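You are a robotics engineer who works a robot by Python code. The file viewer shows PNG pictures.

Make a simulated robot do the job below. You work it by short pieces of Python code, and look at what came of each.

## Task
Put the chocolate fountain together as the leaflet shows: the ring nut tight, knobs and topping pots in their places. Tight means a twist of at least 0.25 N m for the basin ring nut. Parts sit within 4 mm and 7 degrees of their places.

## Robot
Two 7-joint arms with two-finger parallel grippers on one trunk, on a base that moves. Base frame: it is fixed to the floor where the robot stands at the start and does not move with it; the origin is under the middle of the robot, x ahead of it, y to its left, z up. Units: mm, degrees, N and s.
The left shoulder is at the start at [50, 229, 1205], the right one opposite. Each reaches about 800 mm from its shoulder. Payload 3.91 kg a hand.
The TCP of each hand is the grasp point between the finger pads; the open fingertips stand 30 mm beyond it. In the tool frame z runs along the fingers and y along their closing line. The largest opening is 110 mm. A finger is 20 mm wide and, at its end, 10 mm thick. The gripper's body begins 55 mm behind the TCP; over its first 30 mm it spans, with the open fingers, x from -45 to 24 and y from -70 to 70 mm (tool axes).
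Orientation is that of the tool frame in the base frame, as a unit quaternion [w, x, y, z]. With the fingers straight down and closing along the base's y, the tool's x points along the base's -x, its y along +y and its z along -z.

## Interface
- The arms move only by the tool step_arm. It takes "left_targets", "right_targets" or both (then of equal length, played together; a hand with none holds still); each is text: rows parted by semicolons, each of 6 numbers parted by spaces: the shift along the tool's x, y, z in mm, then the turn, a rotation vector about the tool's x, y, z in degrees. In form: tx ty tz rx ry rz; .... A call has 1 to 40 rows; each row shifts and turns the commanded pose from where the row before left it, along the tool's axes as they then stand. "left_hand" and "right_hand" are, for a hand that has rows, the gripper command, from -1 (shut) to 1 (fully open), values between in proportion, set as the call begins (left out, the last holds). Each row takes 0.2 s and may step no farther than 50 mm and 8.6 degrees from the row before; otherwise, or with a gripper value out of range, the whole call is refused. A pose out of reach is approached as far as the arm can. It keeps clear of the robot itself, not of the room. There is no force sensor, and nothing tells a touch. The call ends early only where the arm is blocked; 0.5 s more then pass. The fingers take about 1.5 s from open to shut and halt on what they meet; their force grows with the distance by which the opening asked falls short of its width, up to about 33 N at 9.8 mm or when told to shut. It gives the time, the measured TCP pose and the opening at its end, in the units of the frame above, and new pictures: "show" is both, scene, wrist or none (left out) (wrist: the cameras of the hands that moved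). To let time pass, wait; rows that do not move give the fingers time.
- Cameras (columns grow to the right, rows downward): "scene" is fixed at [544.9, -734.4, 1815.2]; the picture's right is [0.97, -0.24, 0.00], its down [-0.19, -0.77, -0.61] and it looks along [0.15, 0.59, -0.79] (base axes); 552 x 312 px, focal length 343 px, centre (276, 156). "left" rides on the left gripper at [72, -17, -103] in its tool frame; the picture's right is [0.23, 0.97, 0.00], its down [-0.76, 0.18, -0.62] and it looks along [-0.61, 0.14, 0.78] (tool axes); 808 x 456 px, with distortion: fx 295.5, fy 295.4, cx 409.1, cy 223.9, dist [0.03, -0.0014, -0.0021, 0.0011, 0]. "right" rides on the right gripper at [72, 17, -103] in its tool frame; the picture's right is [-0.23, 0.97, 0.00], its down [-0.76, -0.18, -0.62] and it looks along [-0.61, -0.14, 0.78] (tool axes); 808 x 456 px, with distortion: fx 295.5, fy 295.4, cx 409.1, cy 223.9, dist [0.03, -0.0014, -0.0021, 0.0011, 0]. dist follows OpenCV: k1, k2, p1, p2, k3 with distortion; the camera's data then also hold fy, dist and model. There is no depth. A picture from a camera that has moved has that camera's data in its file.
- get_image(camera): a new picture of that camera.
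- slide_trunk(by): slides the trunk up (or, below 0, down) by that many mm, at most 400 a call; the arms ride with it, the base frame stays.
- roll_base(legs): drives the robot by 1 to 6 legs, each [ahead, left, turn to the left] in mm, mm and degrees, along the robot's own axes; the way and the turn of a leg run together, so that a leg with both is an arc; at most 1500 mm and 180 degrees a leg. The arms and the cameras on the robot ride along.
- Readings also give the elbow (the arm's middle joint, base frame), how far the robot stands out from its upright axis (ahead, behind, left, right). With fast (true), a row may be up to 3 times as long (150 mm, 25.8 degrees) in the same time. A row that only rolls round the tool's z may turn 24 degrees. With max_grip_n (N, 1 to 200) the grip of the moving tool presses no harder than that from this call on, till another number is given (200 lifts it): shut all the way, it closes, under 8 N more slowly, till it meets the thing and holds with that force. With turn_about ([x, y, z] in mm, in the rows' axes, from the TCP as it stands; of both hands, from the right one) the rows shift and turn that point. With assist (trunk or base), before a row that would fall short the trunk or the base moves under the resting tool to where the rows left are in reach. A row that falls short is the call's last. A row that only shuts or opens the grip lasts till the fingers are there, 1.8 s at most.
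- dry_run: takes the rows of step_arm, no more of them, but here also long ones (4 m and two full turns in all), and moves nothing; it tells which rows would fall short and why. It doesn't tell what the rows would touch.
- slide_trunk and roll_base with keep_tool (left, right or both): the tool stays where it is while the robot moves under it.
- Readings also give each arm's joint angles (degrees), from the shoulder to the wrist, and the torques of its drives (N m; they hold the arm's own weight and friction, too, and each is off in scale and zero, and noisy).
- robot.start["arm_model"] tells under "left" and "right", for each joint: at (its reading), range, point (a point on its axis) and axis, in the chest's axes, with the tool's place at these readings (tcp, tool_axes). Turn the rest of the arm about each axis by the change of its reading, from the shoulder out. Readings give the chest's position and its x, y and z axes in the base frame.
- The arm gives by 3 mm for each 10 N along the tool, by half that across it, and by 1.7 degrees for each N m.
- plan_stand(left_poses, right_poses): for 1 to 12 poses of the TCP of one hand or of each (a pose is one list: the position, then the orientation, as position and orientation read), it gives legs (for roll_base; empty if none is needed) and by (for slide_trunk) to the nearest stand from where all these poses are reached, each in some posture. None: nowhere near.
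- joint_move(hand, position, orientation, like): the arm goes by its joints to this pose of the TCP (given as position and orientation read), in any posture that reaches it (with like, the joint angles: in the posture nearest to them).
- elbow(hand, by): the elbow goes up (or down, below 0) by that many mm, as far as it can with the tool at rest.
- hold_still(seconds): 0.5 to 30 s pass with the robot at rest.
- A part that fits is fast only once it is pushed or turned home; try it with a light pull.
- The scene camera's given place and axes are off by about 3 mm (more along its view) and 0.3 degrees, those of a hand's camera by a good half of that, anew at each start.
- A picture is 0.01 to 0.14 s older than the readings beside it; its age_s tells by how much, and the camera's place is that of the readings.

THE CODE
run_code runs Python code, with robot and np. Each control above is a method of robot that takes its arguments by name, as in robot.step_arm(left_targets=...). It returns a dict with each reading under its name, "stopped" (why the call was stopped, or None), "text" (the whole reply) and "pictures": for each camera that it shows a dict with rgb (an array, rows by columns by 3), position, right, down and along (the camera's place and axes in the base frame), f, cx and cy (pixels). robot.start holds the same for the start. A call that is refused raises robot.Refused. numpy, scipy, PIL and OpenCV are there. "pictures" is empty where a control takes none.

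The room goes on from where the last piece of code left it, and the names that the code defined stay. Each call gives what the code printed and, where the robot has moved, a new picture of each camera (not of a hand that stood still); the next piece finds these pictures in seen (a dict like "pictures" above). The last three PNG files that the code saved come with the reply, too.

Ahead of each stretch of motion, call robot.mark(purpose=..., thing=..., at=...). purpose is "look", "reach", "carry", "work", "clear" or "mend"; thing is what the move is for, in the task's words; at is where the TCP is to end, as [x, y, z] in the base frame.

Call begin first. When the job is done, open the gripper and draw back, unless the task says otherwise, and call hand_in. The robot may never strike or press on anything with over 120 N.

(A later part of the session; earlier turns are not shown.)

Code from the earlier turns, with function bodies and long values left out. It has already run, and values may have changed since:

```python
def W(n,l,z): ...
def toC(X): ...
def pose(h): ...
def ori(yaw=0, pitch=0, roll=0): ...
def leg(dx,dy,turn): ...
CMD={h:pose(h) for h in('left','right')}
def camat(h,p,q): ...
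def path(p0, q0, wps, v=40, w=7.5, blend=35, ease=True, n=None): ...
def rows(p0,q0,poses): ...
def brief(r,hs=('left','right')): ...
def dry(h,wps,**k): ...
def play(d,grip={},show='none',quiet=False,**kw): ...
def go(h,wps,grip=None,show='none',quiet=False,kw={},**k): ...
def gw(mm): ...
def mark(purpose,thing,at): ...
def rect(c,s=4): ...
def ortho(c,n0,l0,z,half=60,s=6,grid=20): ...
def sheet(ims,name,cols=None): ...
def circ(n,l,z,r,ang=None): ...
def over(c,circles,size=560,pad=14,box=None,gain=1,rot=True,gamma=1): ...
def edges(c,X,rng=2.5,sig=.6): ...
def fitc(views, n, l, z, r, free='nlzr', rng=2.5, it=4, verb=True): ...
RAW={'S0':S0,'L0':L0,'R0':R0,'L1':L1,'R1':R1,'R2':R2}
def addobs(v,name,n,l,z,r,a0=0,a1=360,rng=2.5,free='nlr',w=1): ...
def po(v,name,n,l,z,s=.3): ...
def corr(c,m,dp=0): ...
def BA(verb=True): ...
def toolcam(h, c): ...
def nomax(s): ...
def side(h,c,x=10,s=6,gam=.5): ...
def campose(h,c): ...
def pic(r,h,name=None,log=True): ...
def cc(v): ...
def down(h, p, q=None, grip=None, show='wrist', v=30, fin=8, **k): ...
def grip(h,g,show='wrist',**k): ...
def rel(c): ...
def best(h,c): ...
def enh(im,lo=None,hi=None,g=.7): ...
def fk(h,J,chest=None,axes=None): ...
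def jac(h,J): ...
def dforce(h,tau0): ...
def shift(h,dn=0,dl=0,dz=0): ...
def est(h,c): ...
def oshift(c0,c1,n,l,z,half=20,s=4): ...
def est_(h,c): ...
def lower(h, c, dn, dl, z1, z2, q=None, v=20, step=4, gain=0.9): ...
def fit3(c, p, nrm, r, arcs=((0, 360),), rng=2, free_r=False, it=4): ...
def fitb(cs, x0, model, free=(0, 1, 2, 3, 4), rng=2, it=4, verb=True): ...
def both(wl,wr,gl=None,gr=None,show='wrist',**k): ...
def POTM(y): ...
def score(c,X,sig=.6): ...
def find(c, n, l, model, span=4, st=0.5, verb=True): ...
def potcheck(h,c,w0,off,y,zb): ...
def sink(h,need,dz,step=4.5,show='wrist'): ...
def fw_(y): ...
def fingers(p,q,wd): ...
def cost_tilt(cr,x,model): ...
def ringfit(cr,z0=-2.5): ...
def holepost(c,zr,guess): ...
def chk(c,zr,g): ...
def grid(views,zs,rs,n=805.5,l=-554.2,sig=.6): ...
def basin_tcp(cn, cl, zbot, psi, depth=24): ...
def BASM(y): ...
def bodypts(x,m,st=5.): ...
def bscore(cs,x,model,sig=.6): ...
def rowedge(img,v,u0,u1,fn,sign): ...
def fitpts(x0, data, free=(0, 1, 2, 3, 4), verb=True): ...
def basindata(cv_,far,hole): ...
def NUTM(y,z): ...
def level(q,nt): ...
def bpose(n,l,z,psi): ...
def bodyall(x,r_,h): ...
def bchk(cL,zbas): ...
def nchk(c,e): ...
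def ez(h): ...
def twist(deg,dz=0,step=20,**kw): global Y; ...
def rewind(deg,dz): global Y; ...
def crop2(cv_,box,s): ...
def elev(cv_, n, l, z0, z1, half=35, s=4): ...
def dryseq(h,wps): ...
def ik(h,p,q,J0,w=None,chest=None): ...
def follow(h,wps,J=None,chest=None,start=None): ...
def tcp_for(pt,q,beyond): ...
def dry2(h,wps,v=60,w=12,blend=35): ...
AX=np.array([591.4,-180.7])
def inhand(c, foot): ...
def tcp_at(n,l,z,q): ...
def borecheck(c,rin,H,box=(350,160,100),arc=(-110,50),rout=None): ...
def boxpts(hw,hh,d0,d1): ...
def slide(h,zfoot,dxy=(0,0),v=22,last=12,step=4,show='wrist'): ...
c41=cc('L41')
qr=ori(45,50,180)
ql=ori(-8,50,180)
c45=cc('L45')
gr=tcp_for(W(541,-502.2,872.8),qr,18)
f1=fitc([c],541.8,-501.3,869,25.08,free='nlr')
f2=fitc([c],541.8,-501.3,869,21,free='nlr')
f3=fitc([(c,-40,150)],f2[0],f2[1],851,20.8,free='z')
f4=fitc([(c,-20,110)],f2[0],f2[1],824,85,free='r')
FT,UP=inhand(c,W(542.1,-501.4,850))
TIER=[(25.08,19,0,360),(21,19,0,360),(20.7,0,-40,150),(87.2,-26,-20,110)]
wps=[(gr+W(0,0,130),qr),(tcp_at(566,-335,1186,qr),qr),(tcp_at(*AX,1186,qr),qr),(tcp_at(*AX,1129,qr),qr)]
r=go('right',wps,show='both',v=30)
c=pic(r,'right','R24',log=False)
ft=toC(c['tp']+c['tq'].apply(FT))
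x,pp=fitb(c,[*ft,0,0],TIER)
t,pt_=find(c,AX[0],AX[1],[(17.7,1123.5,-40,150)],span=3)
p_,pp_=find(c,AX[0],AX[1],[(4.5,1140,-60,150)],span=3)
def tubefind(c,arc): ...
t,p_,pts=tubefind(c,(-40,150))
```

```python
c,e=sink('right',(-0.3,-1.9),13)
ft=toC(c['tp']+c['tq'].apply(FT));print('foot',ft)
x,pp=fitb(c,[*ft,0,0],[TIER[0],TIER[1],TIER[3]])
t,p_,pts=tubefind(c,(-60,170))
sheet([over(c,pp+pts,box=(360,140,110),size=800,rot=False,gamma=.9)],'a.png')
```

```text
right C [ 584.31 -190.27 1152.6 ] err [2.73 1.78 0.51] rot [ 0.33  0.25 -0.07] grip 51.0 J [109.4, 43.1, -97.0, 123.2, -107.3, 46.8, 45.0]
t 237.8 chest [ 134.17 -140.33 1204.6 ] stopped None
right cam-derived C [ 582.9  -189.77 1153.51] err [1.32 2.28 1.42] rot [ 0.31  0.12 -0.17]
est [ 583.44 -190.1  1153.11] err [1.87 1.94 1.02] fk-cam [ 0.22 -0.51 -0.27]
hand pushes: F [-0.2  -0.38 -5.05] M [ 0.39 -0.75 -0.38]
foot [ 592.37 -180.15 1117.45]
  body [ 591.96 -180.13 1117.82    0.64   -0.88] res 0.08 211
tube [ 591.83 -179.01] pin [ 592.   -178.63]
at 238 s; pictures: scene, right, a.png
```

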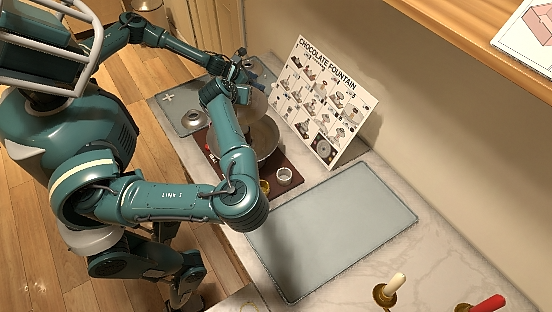

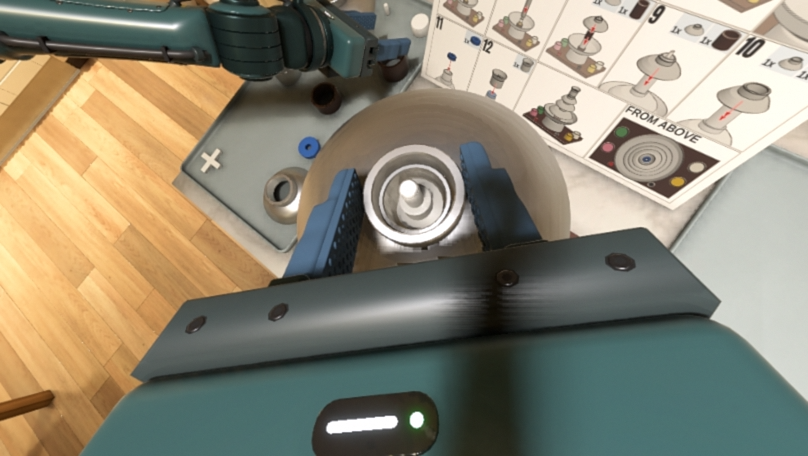

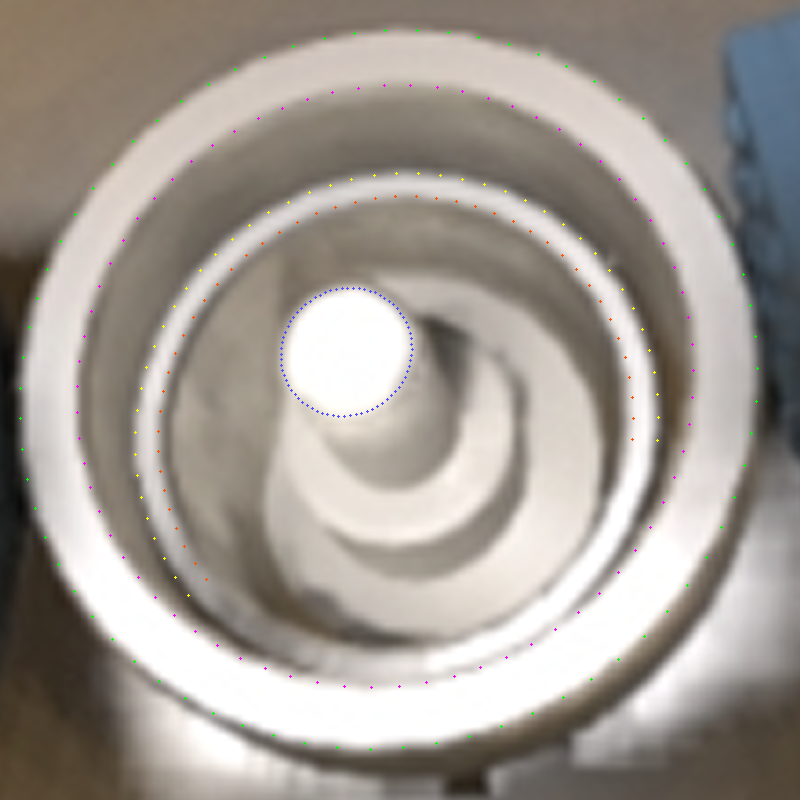

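```python
r,c,e=slide('right',977.5,dxy=(-.4,.7),v=18,show='both');RAW['R25']=r['pictures']['right']
ft=toC(c['tp']+c['tq'].apply(FT))
x,pp=fitb(c,[*ft,0,0],[(25.08,19,140,310),(87.2,-26,-30,0),(87.2,-26,90,120)])
sheet([over(c,pp,box=(270,60,330),size=800,rot=False,gamma=.9)],'a.png')
```

```text
right C [ 584.59 -190.37 1016.1 ] err [3.41 0.98 2.51] rot [ 0.07 -0.03 -0.25] grip 51.0 J [91.5, 42.0, -104.5, 123.4, -137.4, 41.1, 56.7]
t 240.5 chest [ 134.04 -140.39 1199.9 ] stopped None
right cam-derived C [ 583.13 -190.48 1016.71] err [1.95 0.86 3.12] rot [ 0.12  0.01 -0.3 ]
est [ 583.88 -190.23 1016.08] err [2.7  1.11 2.49] fk-cam [ 0.8   0.63 -1.29]
hand pushes: F [-12.63  -3.32   3.79] M [-0.01 -0.72 -0.86]
foot [ 593.45 -180.76  980.  ]
  body [ 592.2  -181.09  981.      0.75   -0.44] res 0.07 48
at 241 s; pictures: scene, right, a.png
```

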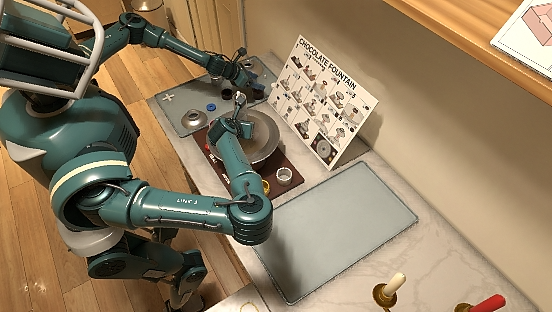

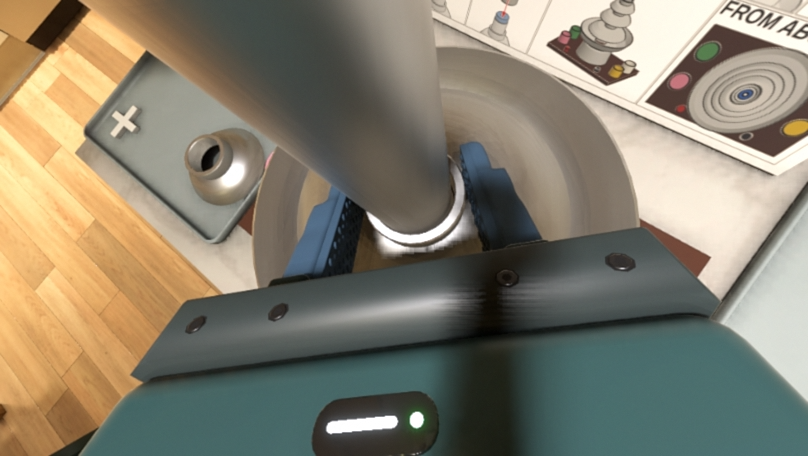

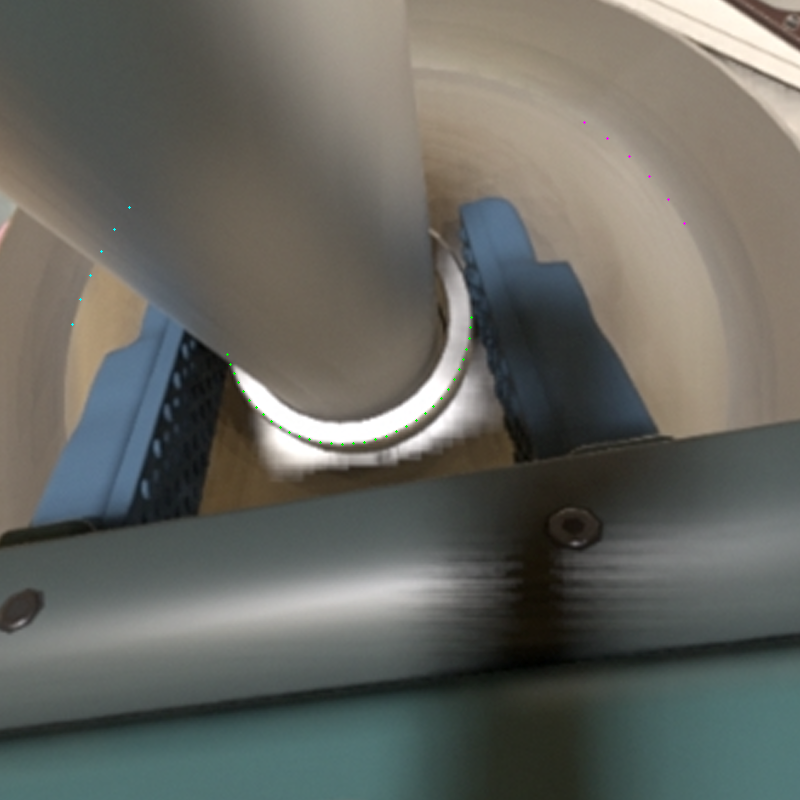

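```python
p0=CMD['right'][0]
park=W(480,-440,1090)
mark('clear','large tier',park)
play({'right':[(p0+W(0.6,0,2),qr)]},quiet=True)
r=grip('right',gw(66),show='wrist',quiet=True);c=pic(r,'right','R26',log=False)
x,pp=fitb(c,[592,-181,980,0,0],[(25.08,19,140,310),(87.2,-26,-30,0),(87.2,-26,90,120)])
wr=[(p0+W(0,0,4)-qr.apply([0,0,75]),qr),(park,qr)]
gl=tcp_for(W(800.2,75.2,856.3),ql,18)
mark('reach','medium spacer',gl)
r=both([(gl,ql)],wr,gw(62),None,show='both',v=36)
c=pic(r,'left','L48',log=False);e=est('left',c)
xy,pp=find(c,799.3,75.7,[(24.3,859.7,0,360)],span=3)
o=c['tq'].inv().apply(W(xy[0],xy[1],856)-c['tp']);print('axis point in tool',o)
sheet([over(c,pp,size=700,pad=60,rot=False,gamma=.7)],'a.png')
```

```text
right cam-derived C [ 583.77 -190.28 1018.25] err [1.99 1.06 2.66] rot [ 0.08  0.18 -0.26]
  body [ 592.04 -179.79  979.58   -0.25   -0.69] res 0.07 47
left C [785.11  77.89 866.7 ] err [-1.44  0.77 -1.17] rot [-0.01 -0.04  0.3 ] grip 62.3 J [74.1, 41.9, -105.4, 79.6, 24.0, -32.6, -101.2]
right C [ 481.47 -440.49 1089.7 ] err [ 1.47 -0.49 -0.3 ] rot [ 0.12  0.25 -0.21] grip 65.8 J [112.9, 103.1, -107.8, 135.3, -75.2, 48.8, -19.5]
t 244.0 chest [ 134.18 -139.06 1201.7 ] stopped None
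left cam-derived C [785.82  77.02 868.69] err [-0.73 -0.09  0.82] rot [ 0.01 -0.1   0.37]
est [785.76  77.62 867.5 ] err [-0.78  0.5  -0.37] fk-cam [ 0.54  0.93 -1.59]
  found [800.5   74.15] score 5.5
axis point in tool [-0.16  0.91 19.6 ]
at 244 s; pictures: scene, right, left, a.png
```

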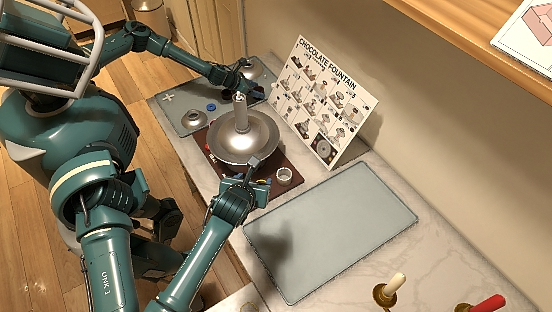

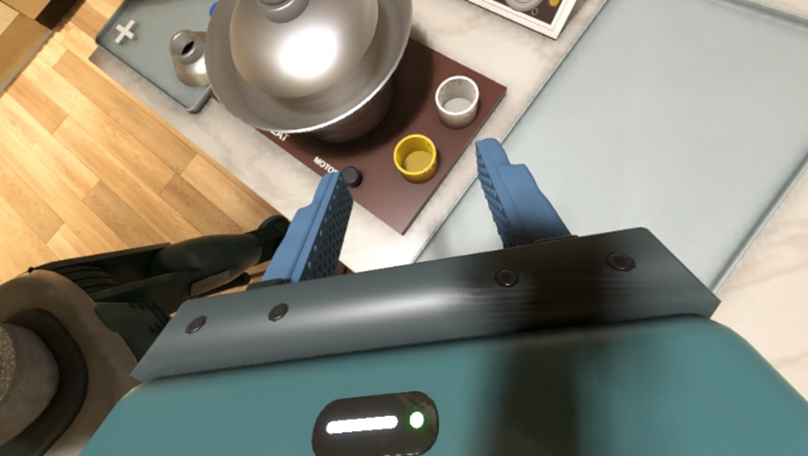

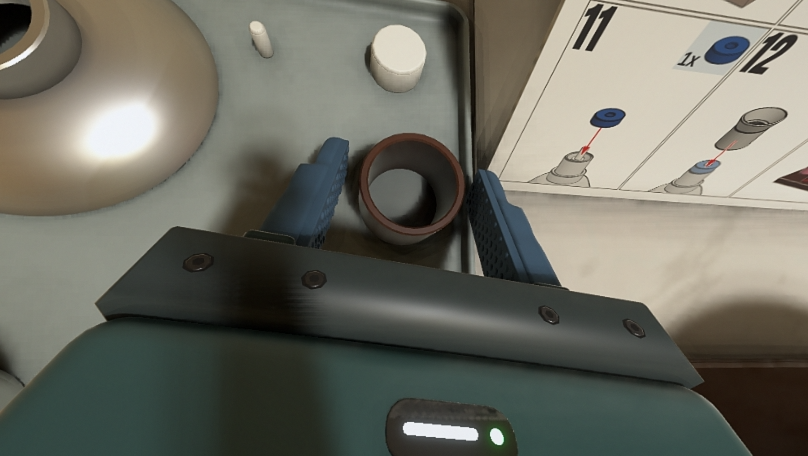

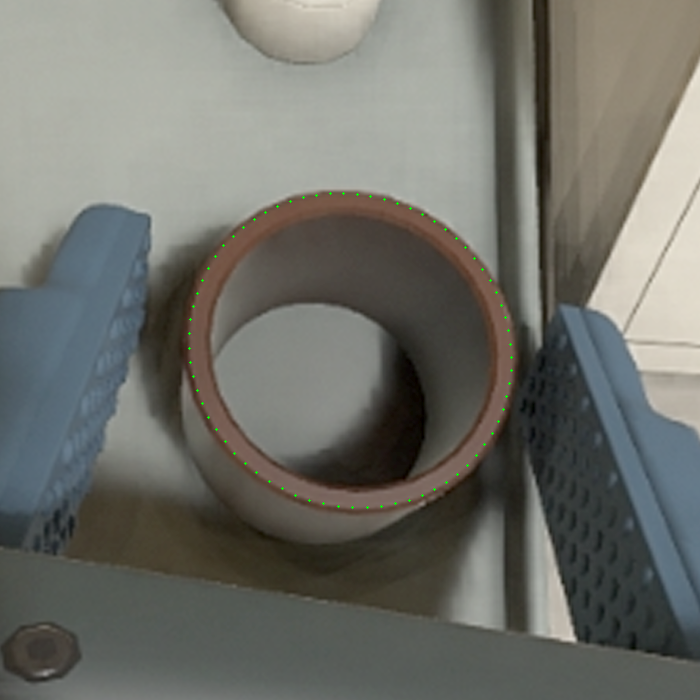

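```python
r=grip('left',-1,show='wrist');c=pic(r,'left','L49',log=False);e=est('left',c)
f1=fitc([c],800.3,74.8,860,24.36,free='nlz');f2=fitc([c],*f1[:3],21.17,free='nlr');f3=fitc([(c,-100,70)],f1[0],f1[1],821.3,21.03,free='nlr')
f4=fitc([(c,-100,70)],f1[0],f1[1],821.3,21.03,free='z')
sheet([over(c,[f1,f2,f3],size=800,pad=25,rot=False,gamma=.6)],'a.png')
```

```text
left C [785.11  77.89 866.9 ] err [-1.44  0.77 -0.97] rot [-0.01 -0.04  0.3 ] grip 47.3 J [74.2, 41.9, -105.5, 79.6, 24.1, -32.6, -101.2]
t 245.1 chest [ 134.28 -139.1  1201.6 ] stopped None
left cam-derived C [785.85  77.14 868.78] err [-0.7   0.03  0.91] rot [ 0.02 -0.1   0.38]
est [785.84  77.71 867.64] err [-0.71  0.59 -0.23] fk-cam [ 0.7   0.96 -1.55]
  fit n 800.3 l 74.8 z 861.0 r 24.36 res [(90, 0.12)]
  fit n 799.9 l 74.3 z 861.0 r 21.40 res [(86, 0.16)]
  fit n 800.9 l 74.5 z 821.3 r 21.14 res [(43, 0.11)]
  fit n 800.3 l 74.8 z 822.9 r 21.03 res [(43, 0.12)]
at 245 s; pictures: scene, left, a.png
```

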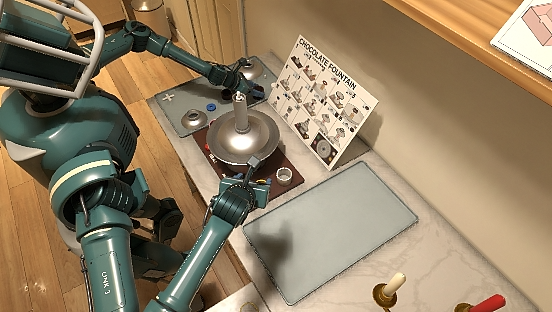

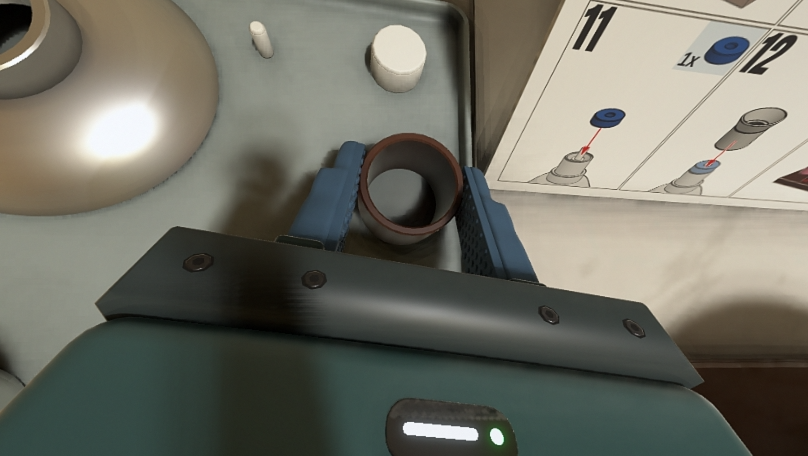

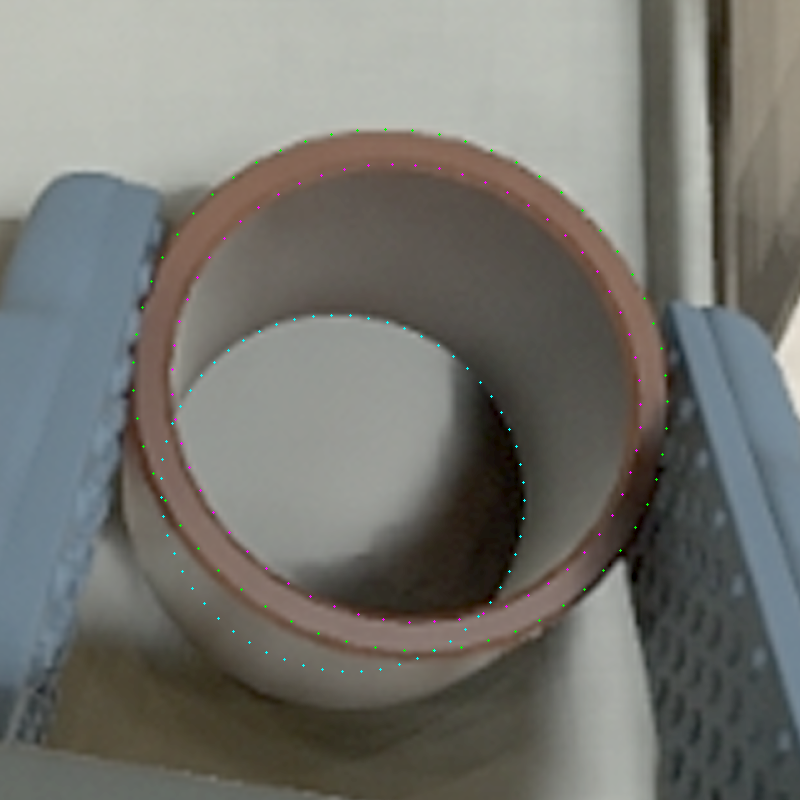

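```python
FT,UP=inhand(c,W(800.4,74.7,822.5));HS=38.5
qf=ori(-16,50,180)
tgt=AX+[-1.5,1.0]
wps=[(gl+W(-8,0,75),ql),(W(690,15,1085),ori(-12,50,180)),(tcp_at(612,-95,1160,qf),qf),(tcp_at(*tgt,1160,qf),qf),(tcp_at(*tgt,1128,qf),qf)]
dry2('left',wps+[(tcp_at(*AX,996,qf),qf)])
mark('carry','medium spacer',tcp_at(*AX,999,qf))
r=go('left',wps,show='wrist',v=36)
c=pic(r,'left','L50',log=False);e=est('left',c)
need,im=borecheck(c,21,HS,box=(355,150,100),arc=(-120,80));sheet([im],'a.png')
```

```text
12 every row is in reach
left C [ 577.4  -175.07 1176.6 ] err [1.45 0.08 2.29] rot [-0.46 -0.07  0.24] grip 47.5 J [113.9, 20.8, -92.5, 119.6, 62.1, -81.9, -89.1]
t 248.9 chest [ 133.41 -140.7  1198.9 ] stopped None
left cam-derived C [ 578.35 -175.06 1175.91] err [2.41 0.09 1.6 ] rot [-0.4   0.02  0.27]
est [ 577.48 -175.15 1175.83] err [1.53 0.   1.52] fk-cam [-1.67 -0.26 -0.93]
foot model [ 592.31 -179.87 1129.63] seen [ 592.47 -180.01] tube [ 592.63 -181.34] pin [ 592.9  -181.75] need [ 0.16 -1.32]
at 249 s; pictures: scene, left, a.png
```

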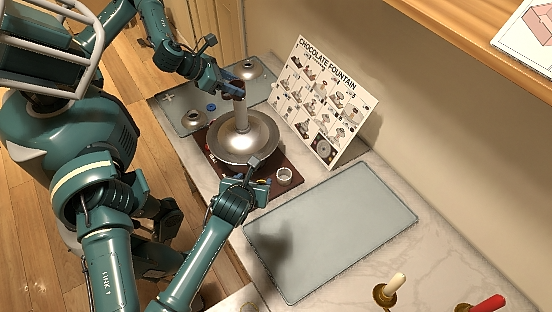

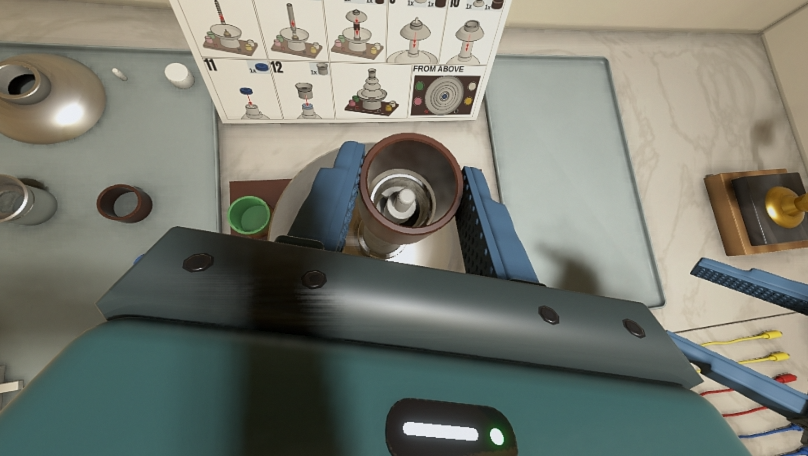

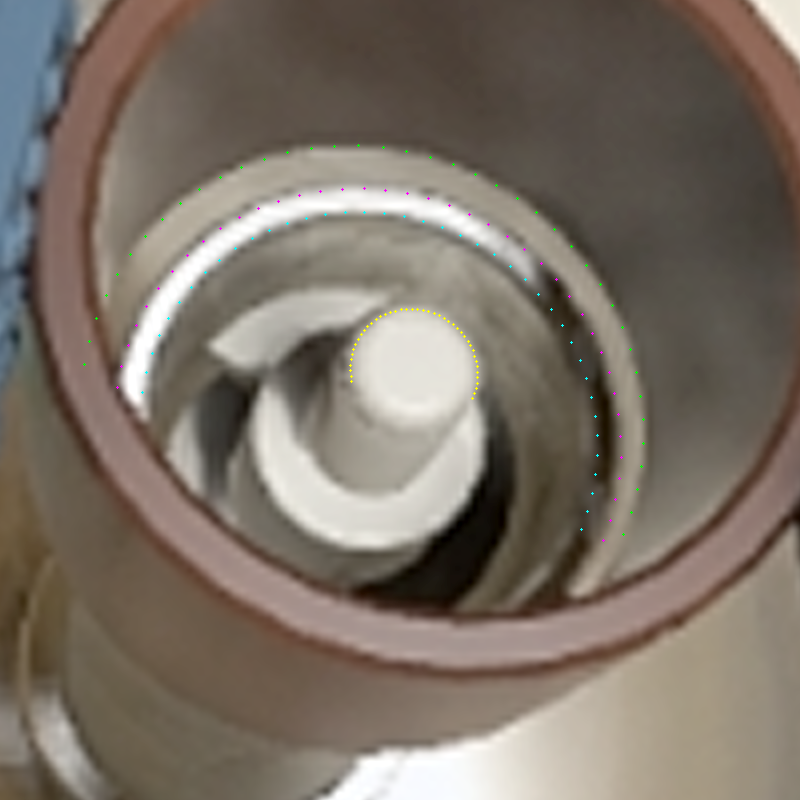

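```python
c,e=sink('left',(0.1,-1.1),13)
ft=toC(c['tp']+c['tq'].apply(FT));xy,pp=find(c,ft[0],ft[1],[(24.36,ft[2]+HS,0,360)],span=2)
t,p_,pts=tubefind(c,(-120,80));print('foot',ft)
sheet([over(c,pp+pts,box=(350,125,125),size=700,rot=False,gamma=.8)],'a.png')
```

```text
left C [ 577.73 -176.88 1163.1 ] err [ 1.68 -0.62  1.79] rot [-0.46 -0.07  0.24] grip 47.5 J [112.6, 20.2, -93.8, 120.0, 59.9, -81.6, -87.7]
t 250.1 chest [ 133.31 -140.98 1198.9 ] stopped None
left cam-derived C [ 578.79 -176.8  1162.69] err [ 2.74 -0.55  1.38] rot [-0.36  0.02  0.26]
est [ 577.93 -177.22 1162.53] err [ 1.88 -0.96  1.22] fk-cam [-1.51 -1.16 -0.89]
hand pushes: F [-0.86  1.16  0.67] M [-0.12  0.08 -0.15]
  found [ 592.84 -181.21] score 7.5
tube [ 592.63 -181.04] pin [ 593.87 -180.96]
foot [ 592.75 -181.57 1116.4 ]
at 250 s; pictures: scene, left, a.png
```

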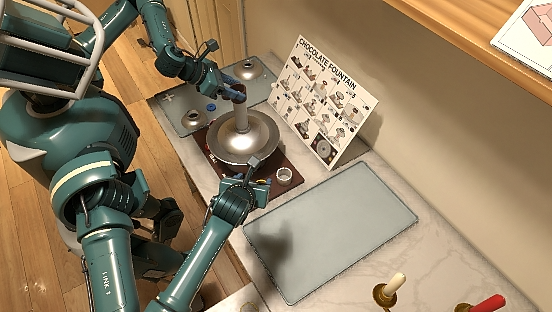

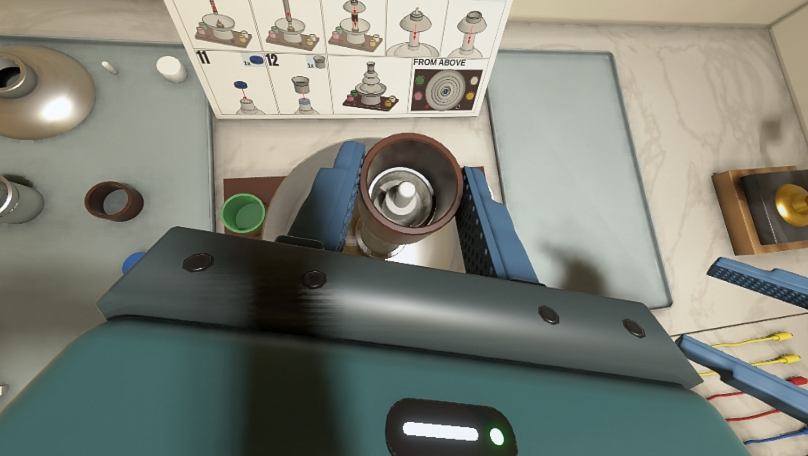

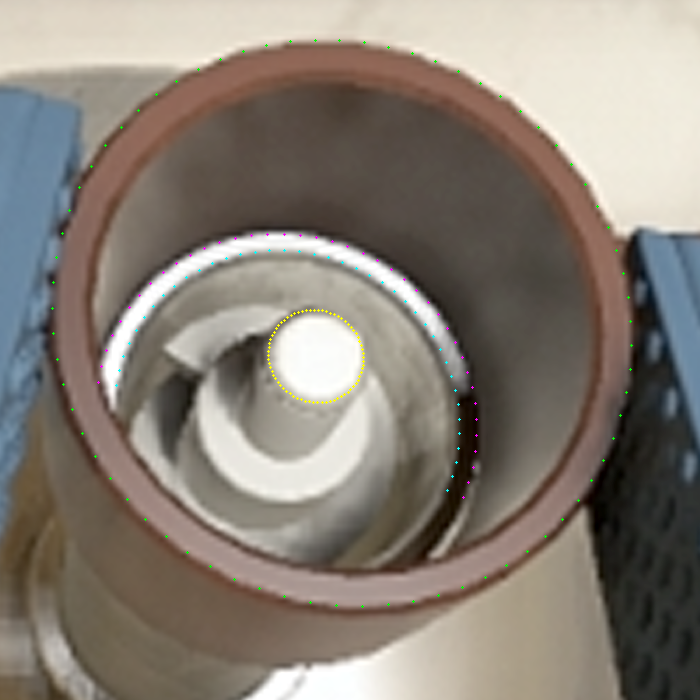

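```python
r,c,e=slide('left',995.5,dxy=(-.2,.3),v=20,show='wrist');RAW['L51']=r['pictures']['left']
c47=cc('L47');c50=cc('L50')
a=fitc([c47,c50,c45],852,244,864,25.1,free='nlz',rng=3)
a=fitc([c47,c50,c45],*a[:3],25.1,free='nlzr',rng=1.5)
b=fitc([c47],*a[:3],21,free='nlr',rng=1.5)
bb=fitc([(c47,190,300)],a[0],a[1],a[2]-14,25.6,free='z');bi=fitc([(c47,20,120)],a[0],a[1],a[2]-19,20.7,free='z')
rim=fitc([c47,c50],a[0],a[1],824,67,free='nlr')
sheet([over(c47,[a,b,bb,bi],size=640,pad=15,rot=False,gamma=.7),over(c47,[rim],size=640,pad=15,rot=False,gamma=.7),over(c50,[a,rim],size=640,pad=15,rot=False,gamma=.7)],'a.png')
```

```text
left C [ 577.64 -175.9  1043.2 ] err [1.8  0.06 1.39] rot [-0.2   0.11  0.09] grip 47.5 J [101.0, 17.5, -106.7, 122.1, 40.8, -79.1, -76.9]
t 252.4 chest [ 133.12 -140.92 1199.4 ] stopped None
left cam-derived C [ 578.34 -175.3  1043.67] err [2.5  0.66 1.86] rot [-0.11  0.04  0.27]
est [ 577.5  -176.09 1043.29] err [ 1.66 -0.13  1.48] fk-cam [-1.82 -1.77 -0.67]
hand pushes: F [-6.52  2.4  -2.26] M [-0.05 -0.98  0.19]
foot [ 591.45 -180.66  996.98]
  fit n 854.4 l 245.7 z 860.4 r 25.10 res [(39, 0.33), (43, 0.19), (40, 0.3)]
  fit n 853.8 l 244.8 z 861.3 r 24.91 res [(39, 0.32), (41, 0.15), (40, 0.28)]
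  fit n 853.9 l 244.1 z 861.3 r 21.58 res [(46, 0.24)]
  fit n 853.8 l 244.8 z 847.0 r 25.60 res [(11, 0.3)]
  fit n 853.8 l 244.8 z 843.3 r 20.70 res [(16, 0.31)]
  fit n 851.8 l 243.7 z 824.0 r 67.90 res [(21, 0.36), (60, 0.2)]
at 252 s; pictures: scene, left, a.png
```

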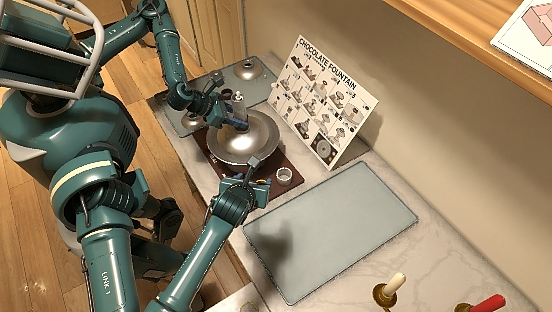

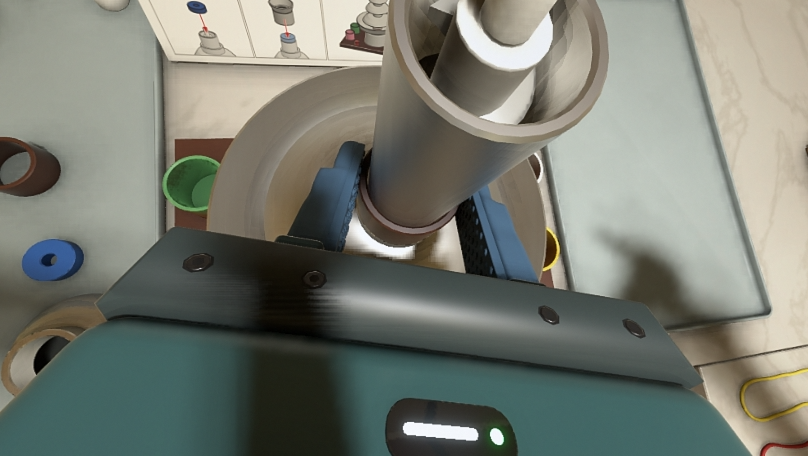

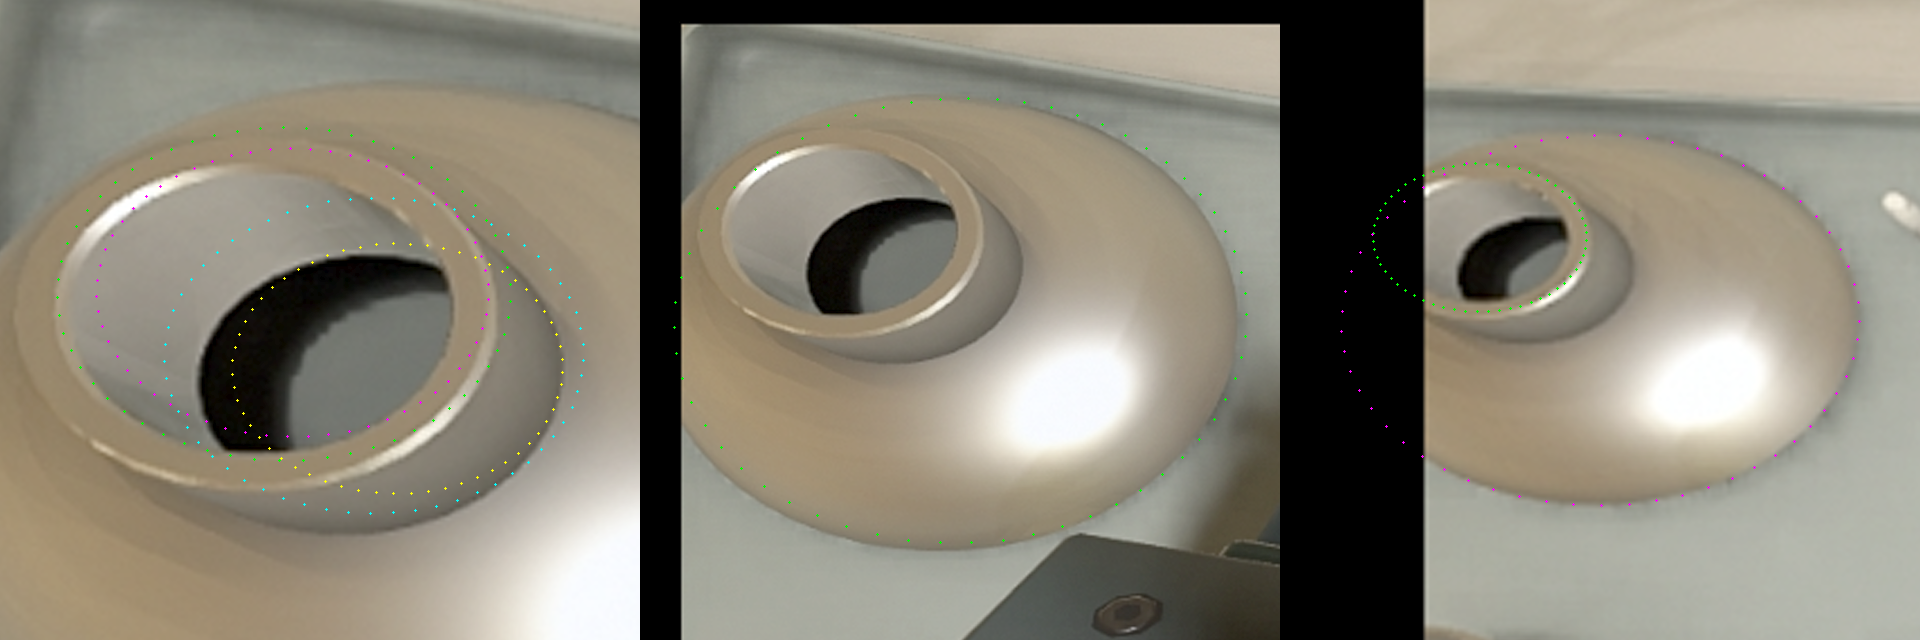

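```python
def find3(views,n,l,z,model,span=(6,6,6),st=1.):
    best_=[]
    for dz in np.arange(-span[2],span[2]+.01,st):
      for dn in np.arange(-span[0],span[0]+.01,st):
        for dl in np.arange(-span[1],span[1]+.01,st):
            s=np.mean([np.concatenate([score(cv,circ(n+dn,l+dl,z+dz+m[1],m[0],np.arange(m[2],m[3],12.))) for m in model]).mean() for cv in views])
            best_.append((s,n+dn,l+dl,z+dz))
    return np.array(max(best_))
b3=find3([c47,c41],851,248,864,[(25.2,0,0,360),(21.2,0,0,360)],span=(4,5,5));print(b3)
a=fitc([c47],*b3[1:],25.2,free='nlz',rng=1.5)
b=fitc([c47],*a[:3],21.3,free='nlr',rng=1.5)
bb=fitc([(c47,190,300)],a[0],a[1],a[2]-14,25.6,free='z');bi=fitc([(c47,20,120)],a[0],a[1],a[2]-19,20.7,free='z')
rim=fitc([c47],a[0],a[1],824,69,free='zr')
sheet([over(c47,[a,b,bb,bi],size=640,pad=15,rot=False,gamma=.7),over(c47,[rim],size=640,pad=15,rot=False,gamma=.7),over(c41,[a,rim],size=640,pad=15,rot=False,gamma=.7)],'a.png')
```

```text
[  2.21 849.   245.   865.  ]
  fit n 848.8 l 244.1 z 865.7 r 25.20 res [(75, 0.21)]
  fit n 848.5 l 244.0 z 865.7 r 21.07 res [(74, 0.11)]
  fit n 848.8 l 244.1 z 851.3 r 25.60 res [(28, 0.14)]
  fit n 848.8 l 244.1 z 847.8 r 20.70 res [(25, 0.13)]
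  fit n 848.8 l 244.1 z 827.3 r 67.43 res [(61, 0.17)]
at 252 s; pictures: a.png
```

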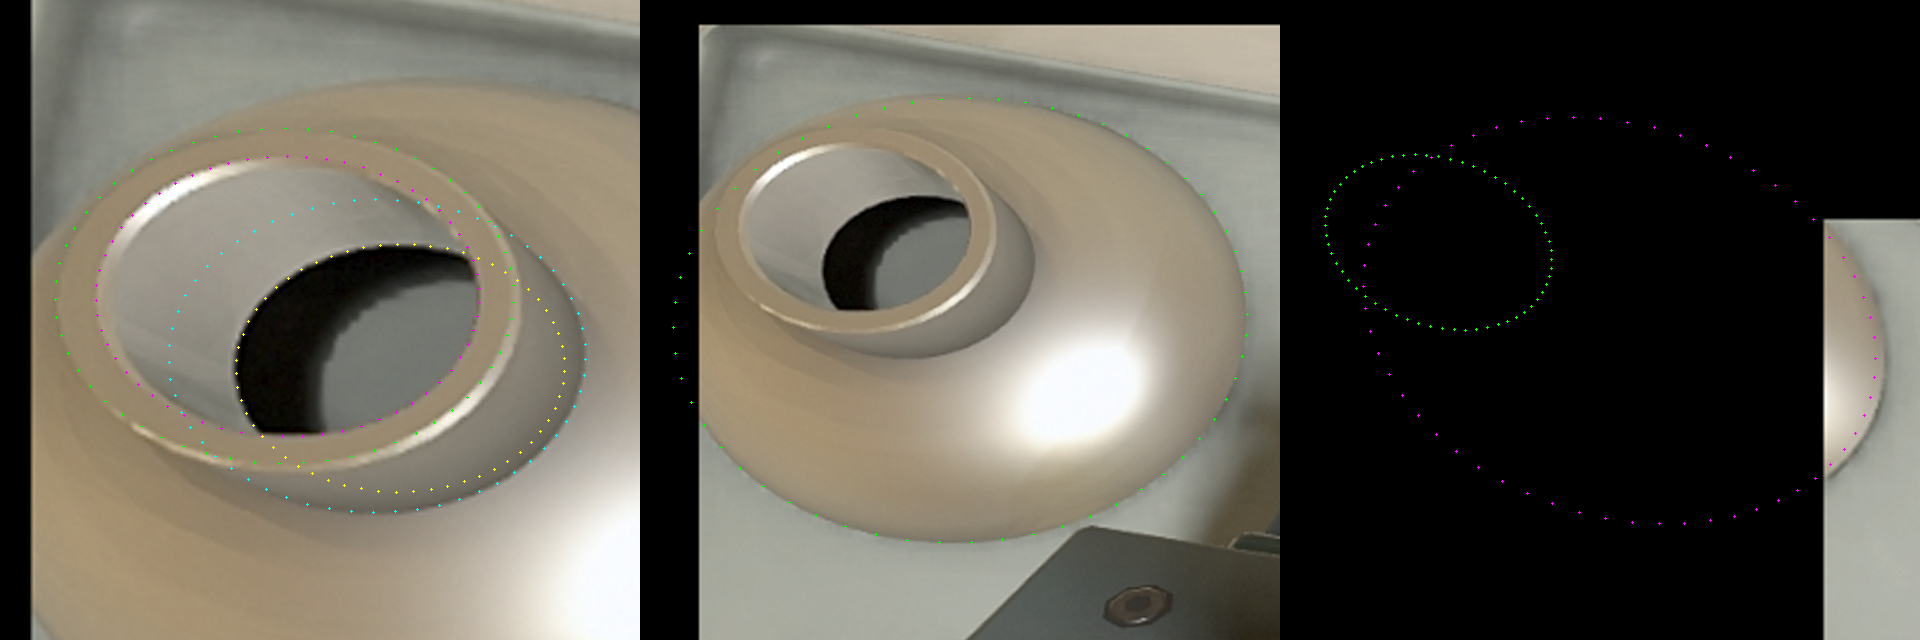

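```python
p0,q0=CMD['left']
qm=ori(0,50,180);gm=tcp_for(W(849.5,245,868.5),qm,18)
wl=[(p0+W(0,0,3)-q0.apply([0,0,66]),q0),(W(575,-45,1085),q0),(W(745,185,1000),qm),(gm+W(0,0,42),qm)]
dry2('left',wl+[(gm,qm),(gm+W(-5,0,85),qm),(W(700,90,1100),ori(-8,50,180)),(W(600,-40,1220),qf),(W(577,-176,1220),qf),(W(577,-176,1060),qf)])
mark('clear','medium spacer',wl[0][0])
r=grip('left',gw(66),show='wrist',quiet=True);c=pic(r,'left','L52',log=False)
f=fitc([(c,110,250)],591.8,-180.7,1035.5,24.36,free='nlz')
mark('reach','medium tier',gm)
r=go('left',wl,show='both',v=38)
c=pic(r,'left','L53',log=False);e=est('left',c)
xy,pp=find(c,849.5,245,[(25.1,865,0,360),(21.1,865,0,360)],span=5)
a=fitc([c,c47],*xy,865,25.1,free='nlzr',rng=1.5)
sheet([over(c,pp+[a],size=800,pad=50,rot=False,gamma=.8)],'a.png')
```

```text
25 every row is in reach
left cam-derived C [ 576.68 -175.01 1041.83] err [0.83 0.95 0.02] rot [-0.05  0.05  0.28]
  fit n 592.0 l -179.7 z 1037.9 r 24.36 res [(35, 0.23)]
left C [834.25 243.95 922.9 ] err [-1.46 -1.05  0.83] rot [-0.1   0.26  0.  ] grip 66.3 J [89.5, 47.2, -122.7, 62.9, 63.0, -16.1, -128.4]
t 257.0 chest [ 133.7  -139.53 1199.3 ] stopped None
left cam-derived C [835.64 243.9  923.81] err [-0.07 -1.1   1.74] rot [0.01 0.23 0.04]
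est [834.94 243.74 922.99] err [-0.77 -1.26  0.92] fk-cam [-0.7  -0.53 -1.55]
  found [850.91 244.75] score 5.4
  fit n 850.1 l 244.9 z 864.6 r 25.74 res [(88, 0.16), (61, 0.33)]
at 257 s; pictures: scene, left, a.png
```

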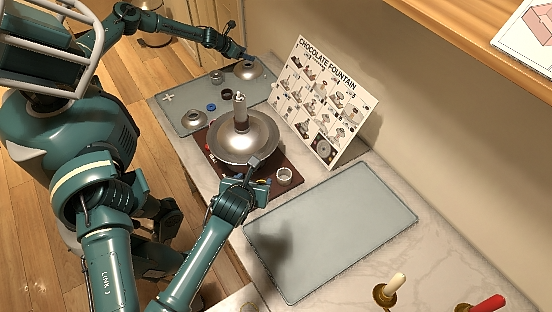

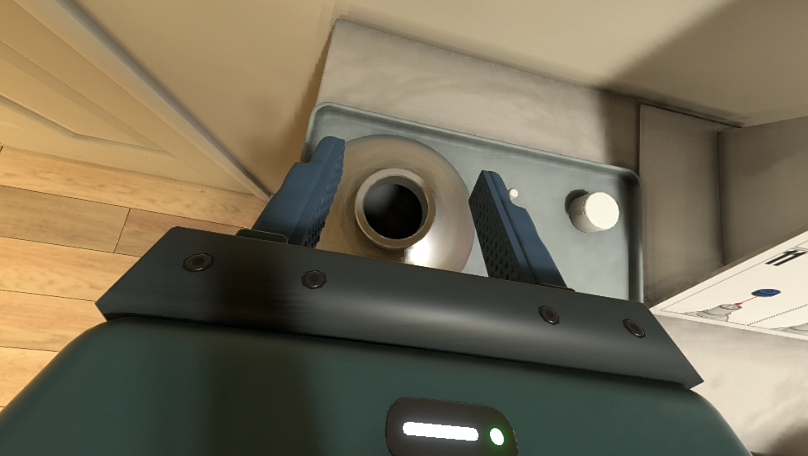

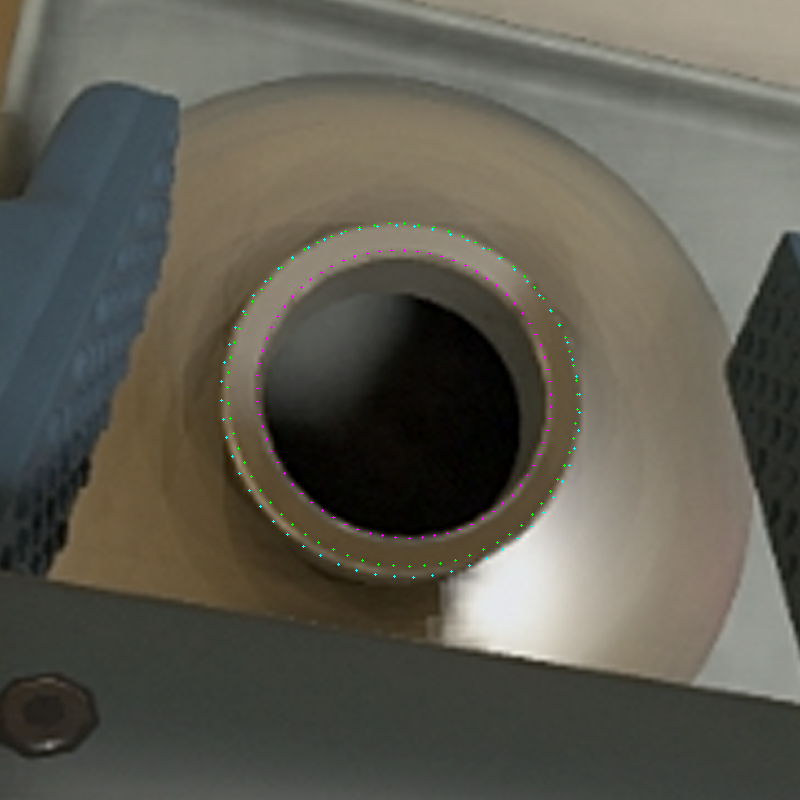

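```python
gm=tcp_for(W(850,245.6,867.8),qm,18)
r=down('left',gm,qm,grip=gw(64),show='wrist')
c=pic(r,'left','L54',log=False);e=est('left',c)
xy,pp=find(c,850.3,244.9,[(25.7,864.3,0,360),(21.1,864.8,0,360)],span=3)
f1=fitc([c],*xy,864.6,25.7,free='nlz');f2=fitc([c],*f1[:3],21,free='nlr')
o=c['tq'].inv().apply(W(xy[0],xy[1],868)-c['tp']);print('axis point in tool',o,'lowest tip z',e[2]-30*np.cos(np.radians(50))-10*np.sin(np.radians(50)))
sheet([over(c,pp,size=700,pad=60,rot=False,gamma=.8)],'a.png')
```

```text
left C [835.61 246.34 880.6 ] err [-0.6   0.74  1.23] rot [-0.06  0.21  0.17] grip 63.6 J [82.6, 44.2, -121.2, 56.3, 59.6, -11.8, -125.4]
t 258.2 chest [ 133.7  -139.53 1199.3 ] stopped None
left cam-derived C [837.   247.75 880.78] err [0.79 2.15 1.41] rot [-0.12  0.16  0.06]
est [835.97 247.08 879.91] err [-0.24  1.48  0.54] fk-cam [-1.71 -0.6  -2.44]
  found [851.39 246.17] score 5.3
  fit n 850.4 l 246.1 z 865.5 r 25.70 res [(90, 0.12)]
  fit n 851.3 l 246.2 z 865.5 r 20.99 res [(87, 0.18)]
axis point in tool [-0.49  1.57 19.24] lowest tip z 852.9641521696315
at 258 s; pictures: scene, left, a.png
```

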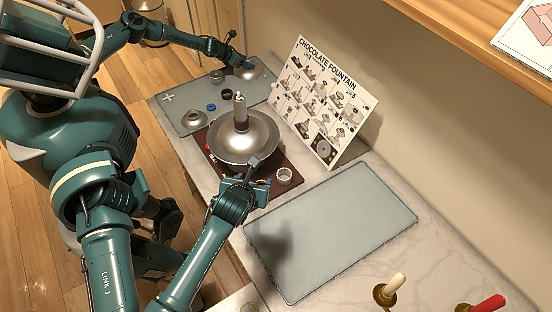

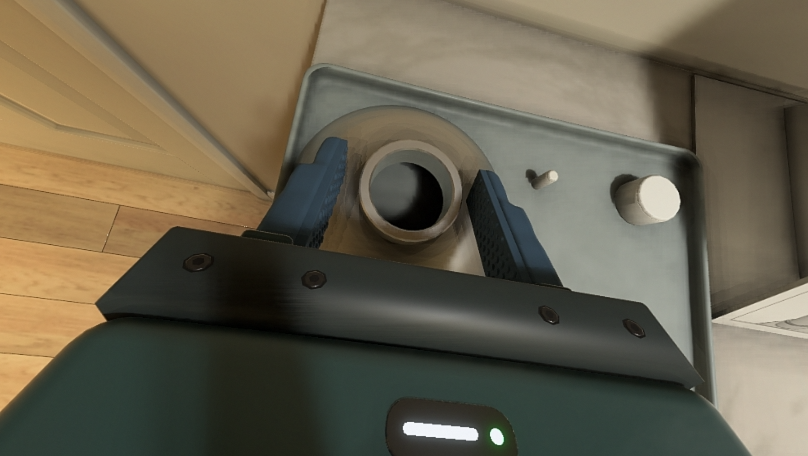

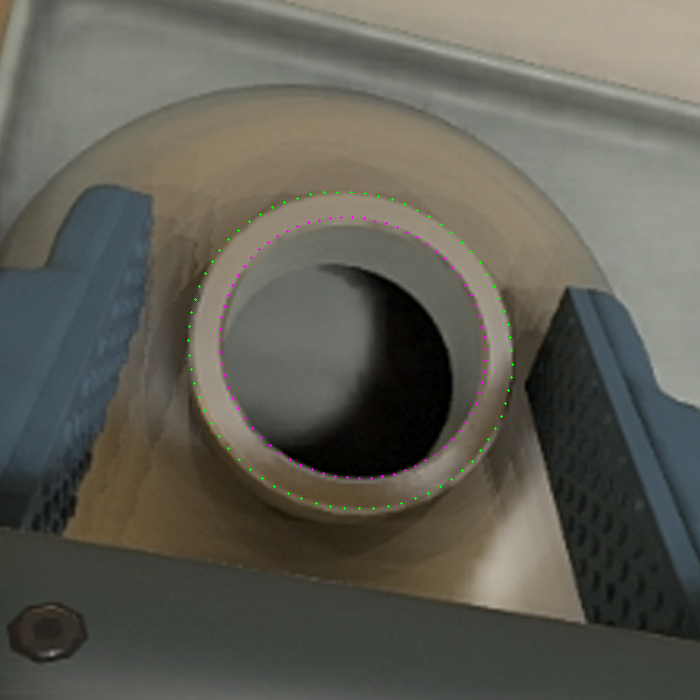

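```python
r=grip('left',-1,show='wrist');c=pic(r,'left','L55',log=False);e=est('left',c)
f2=fitc([c],851.3,247,865.5,21.0,free='nlr');f1=fitc([c],f2[0]-.8,f2[1],865.3,25.7,free='nlz')
f3=fitc([(c,-110,70)],f2[0],f2[1],847,20.6,free='z');f4=fitc([(c,-50,50)],f2[0],f2[1],826,68,free='r')
f5=fitc([(c,-110,70)],f2[0],f2[1],f3[2],20.6,free='nlr')
sheet([over(c,[f1,f2,f3,f4],size=900,pad=5,rot=False,gamma=.8)],'a.png')
```

```text
left C [835.46 247.44 879.8 ] err [-0.75  1.84  0.43] rot [-0.13  0.11  0.01] grip 50.1 J [82.6, 44.2, -121.1, 56.4, 59.5, -11.8, -125.3]
t 259.3 chest [ 133.7  -139.53 1199.3 ] stopped None
left cam-derived C [836.62 245.63 880.77] err [0.4  0.03 1.4 ] rot [-0.09  0.34  0.1 ]
est [835.84 246.39 879.75] err [-0.37  0.79  0.38] fk-cam [-1.18  0.47 -2.11]
  fit n 850.9 l 245.9 z 865.5 r 20.94 res [(81, 0.21)]
  fit n 849.9 l 245.6 z 865.5 r 25.70 res [(89, 0.11)]
  fit n 850.9 l 245.9 z 847.0 r 20.60 res [(38, 0.25)]
  fit n 850.9 l 245.9 z 826.0 r 68.15 res [(25, 0.26)]
  fit n 850.6 l 245.6 z 847.0 r 20.65 res [(38, 0.06)]
at 259 s; pictures: scene, left, a.png
```

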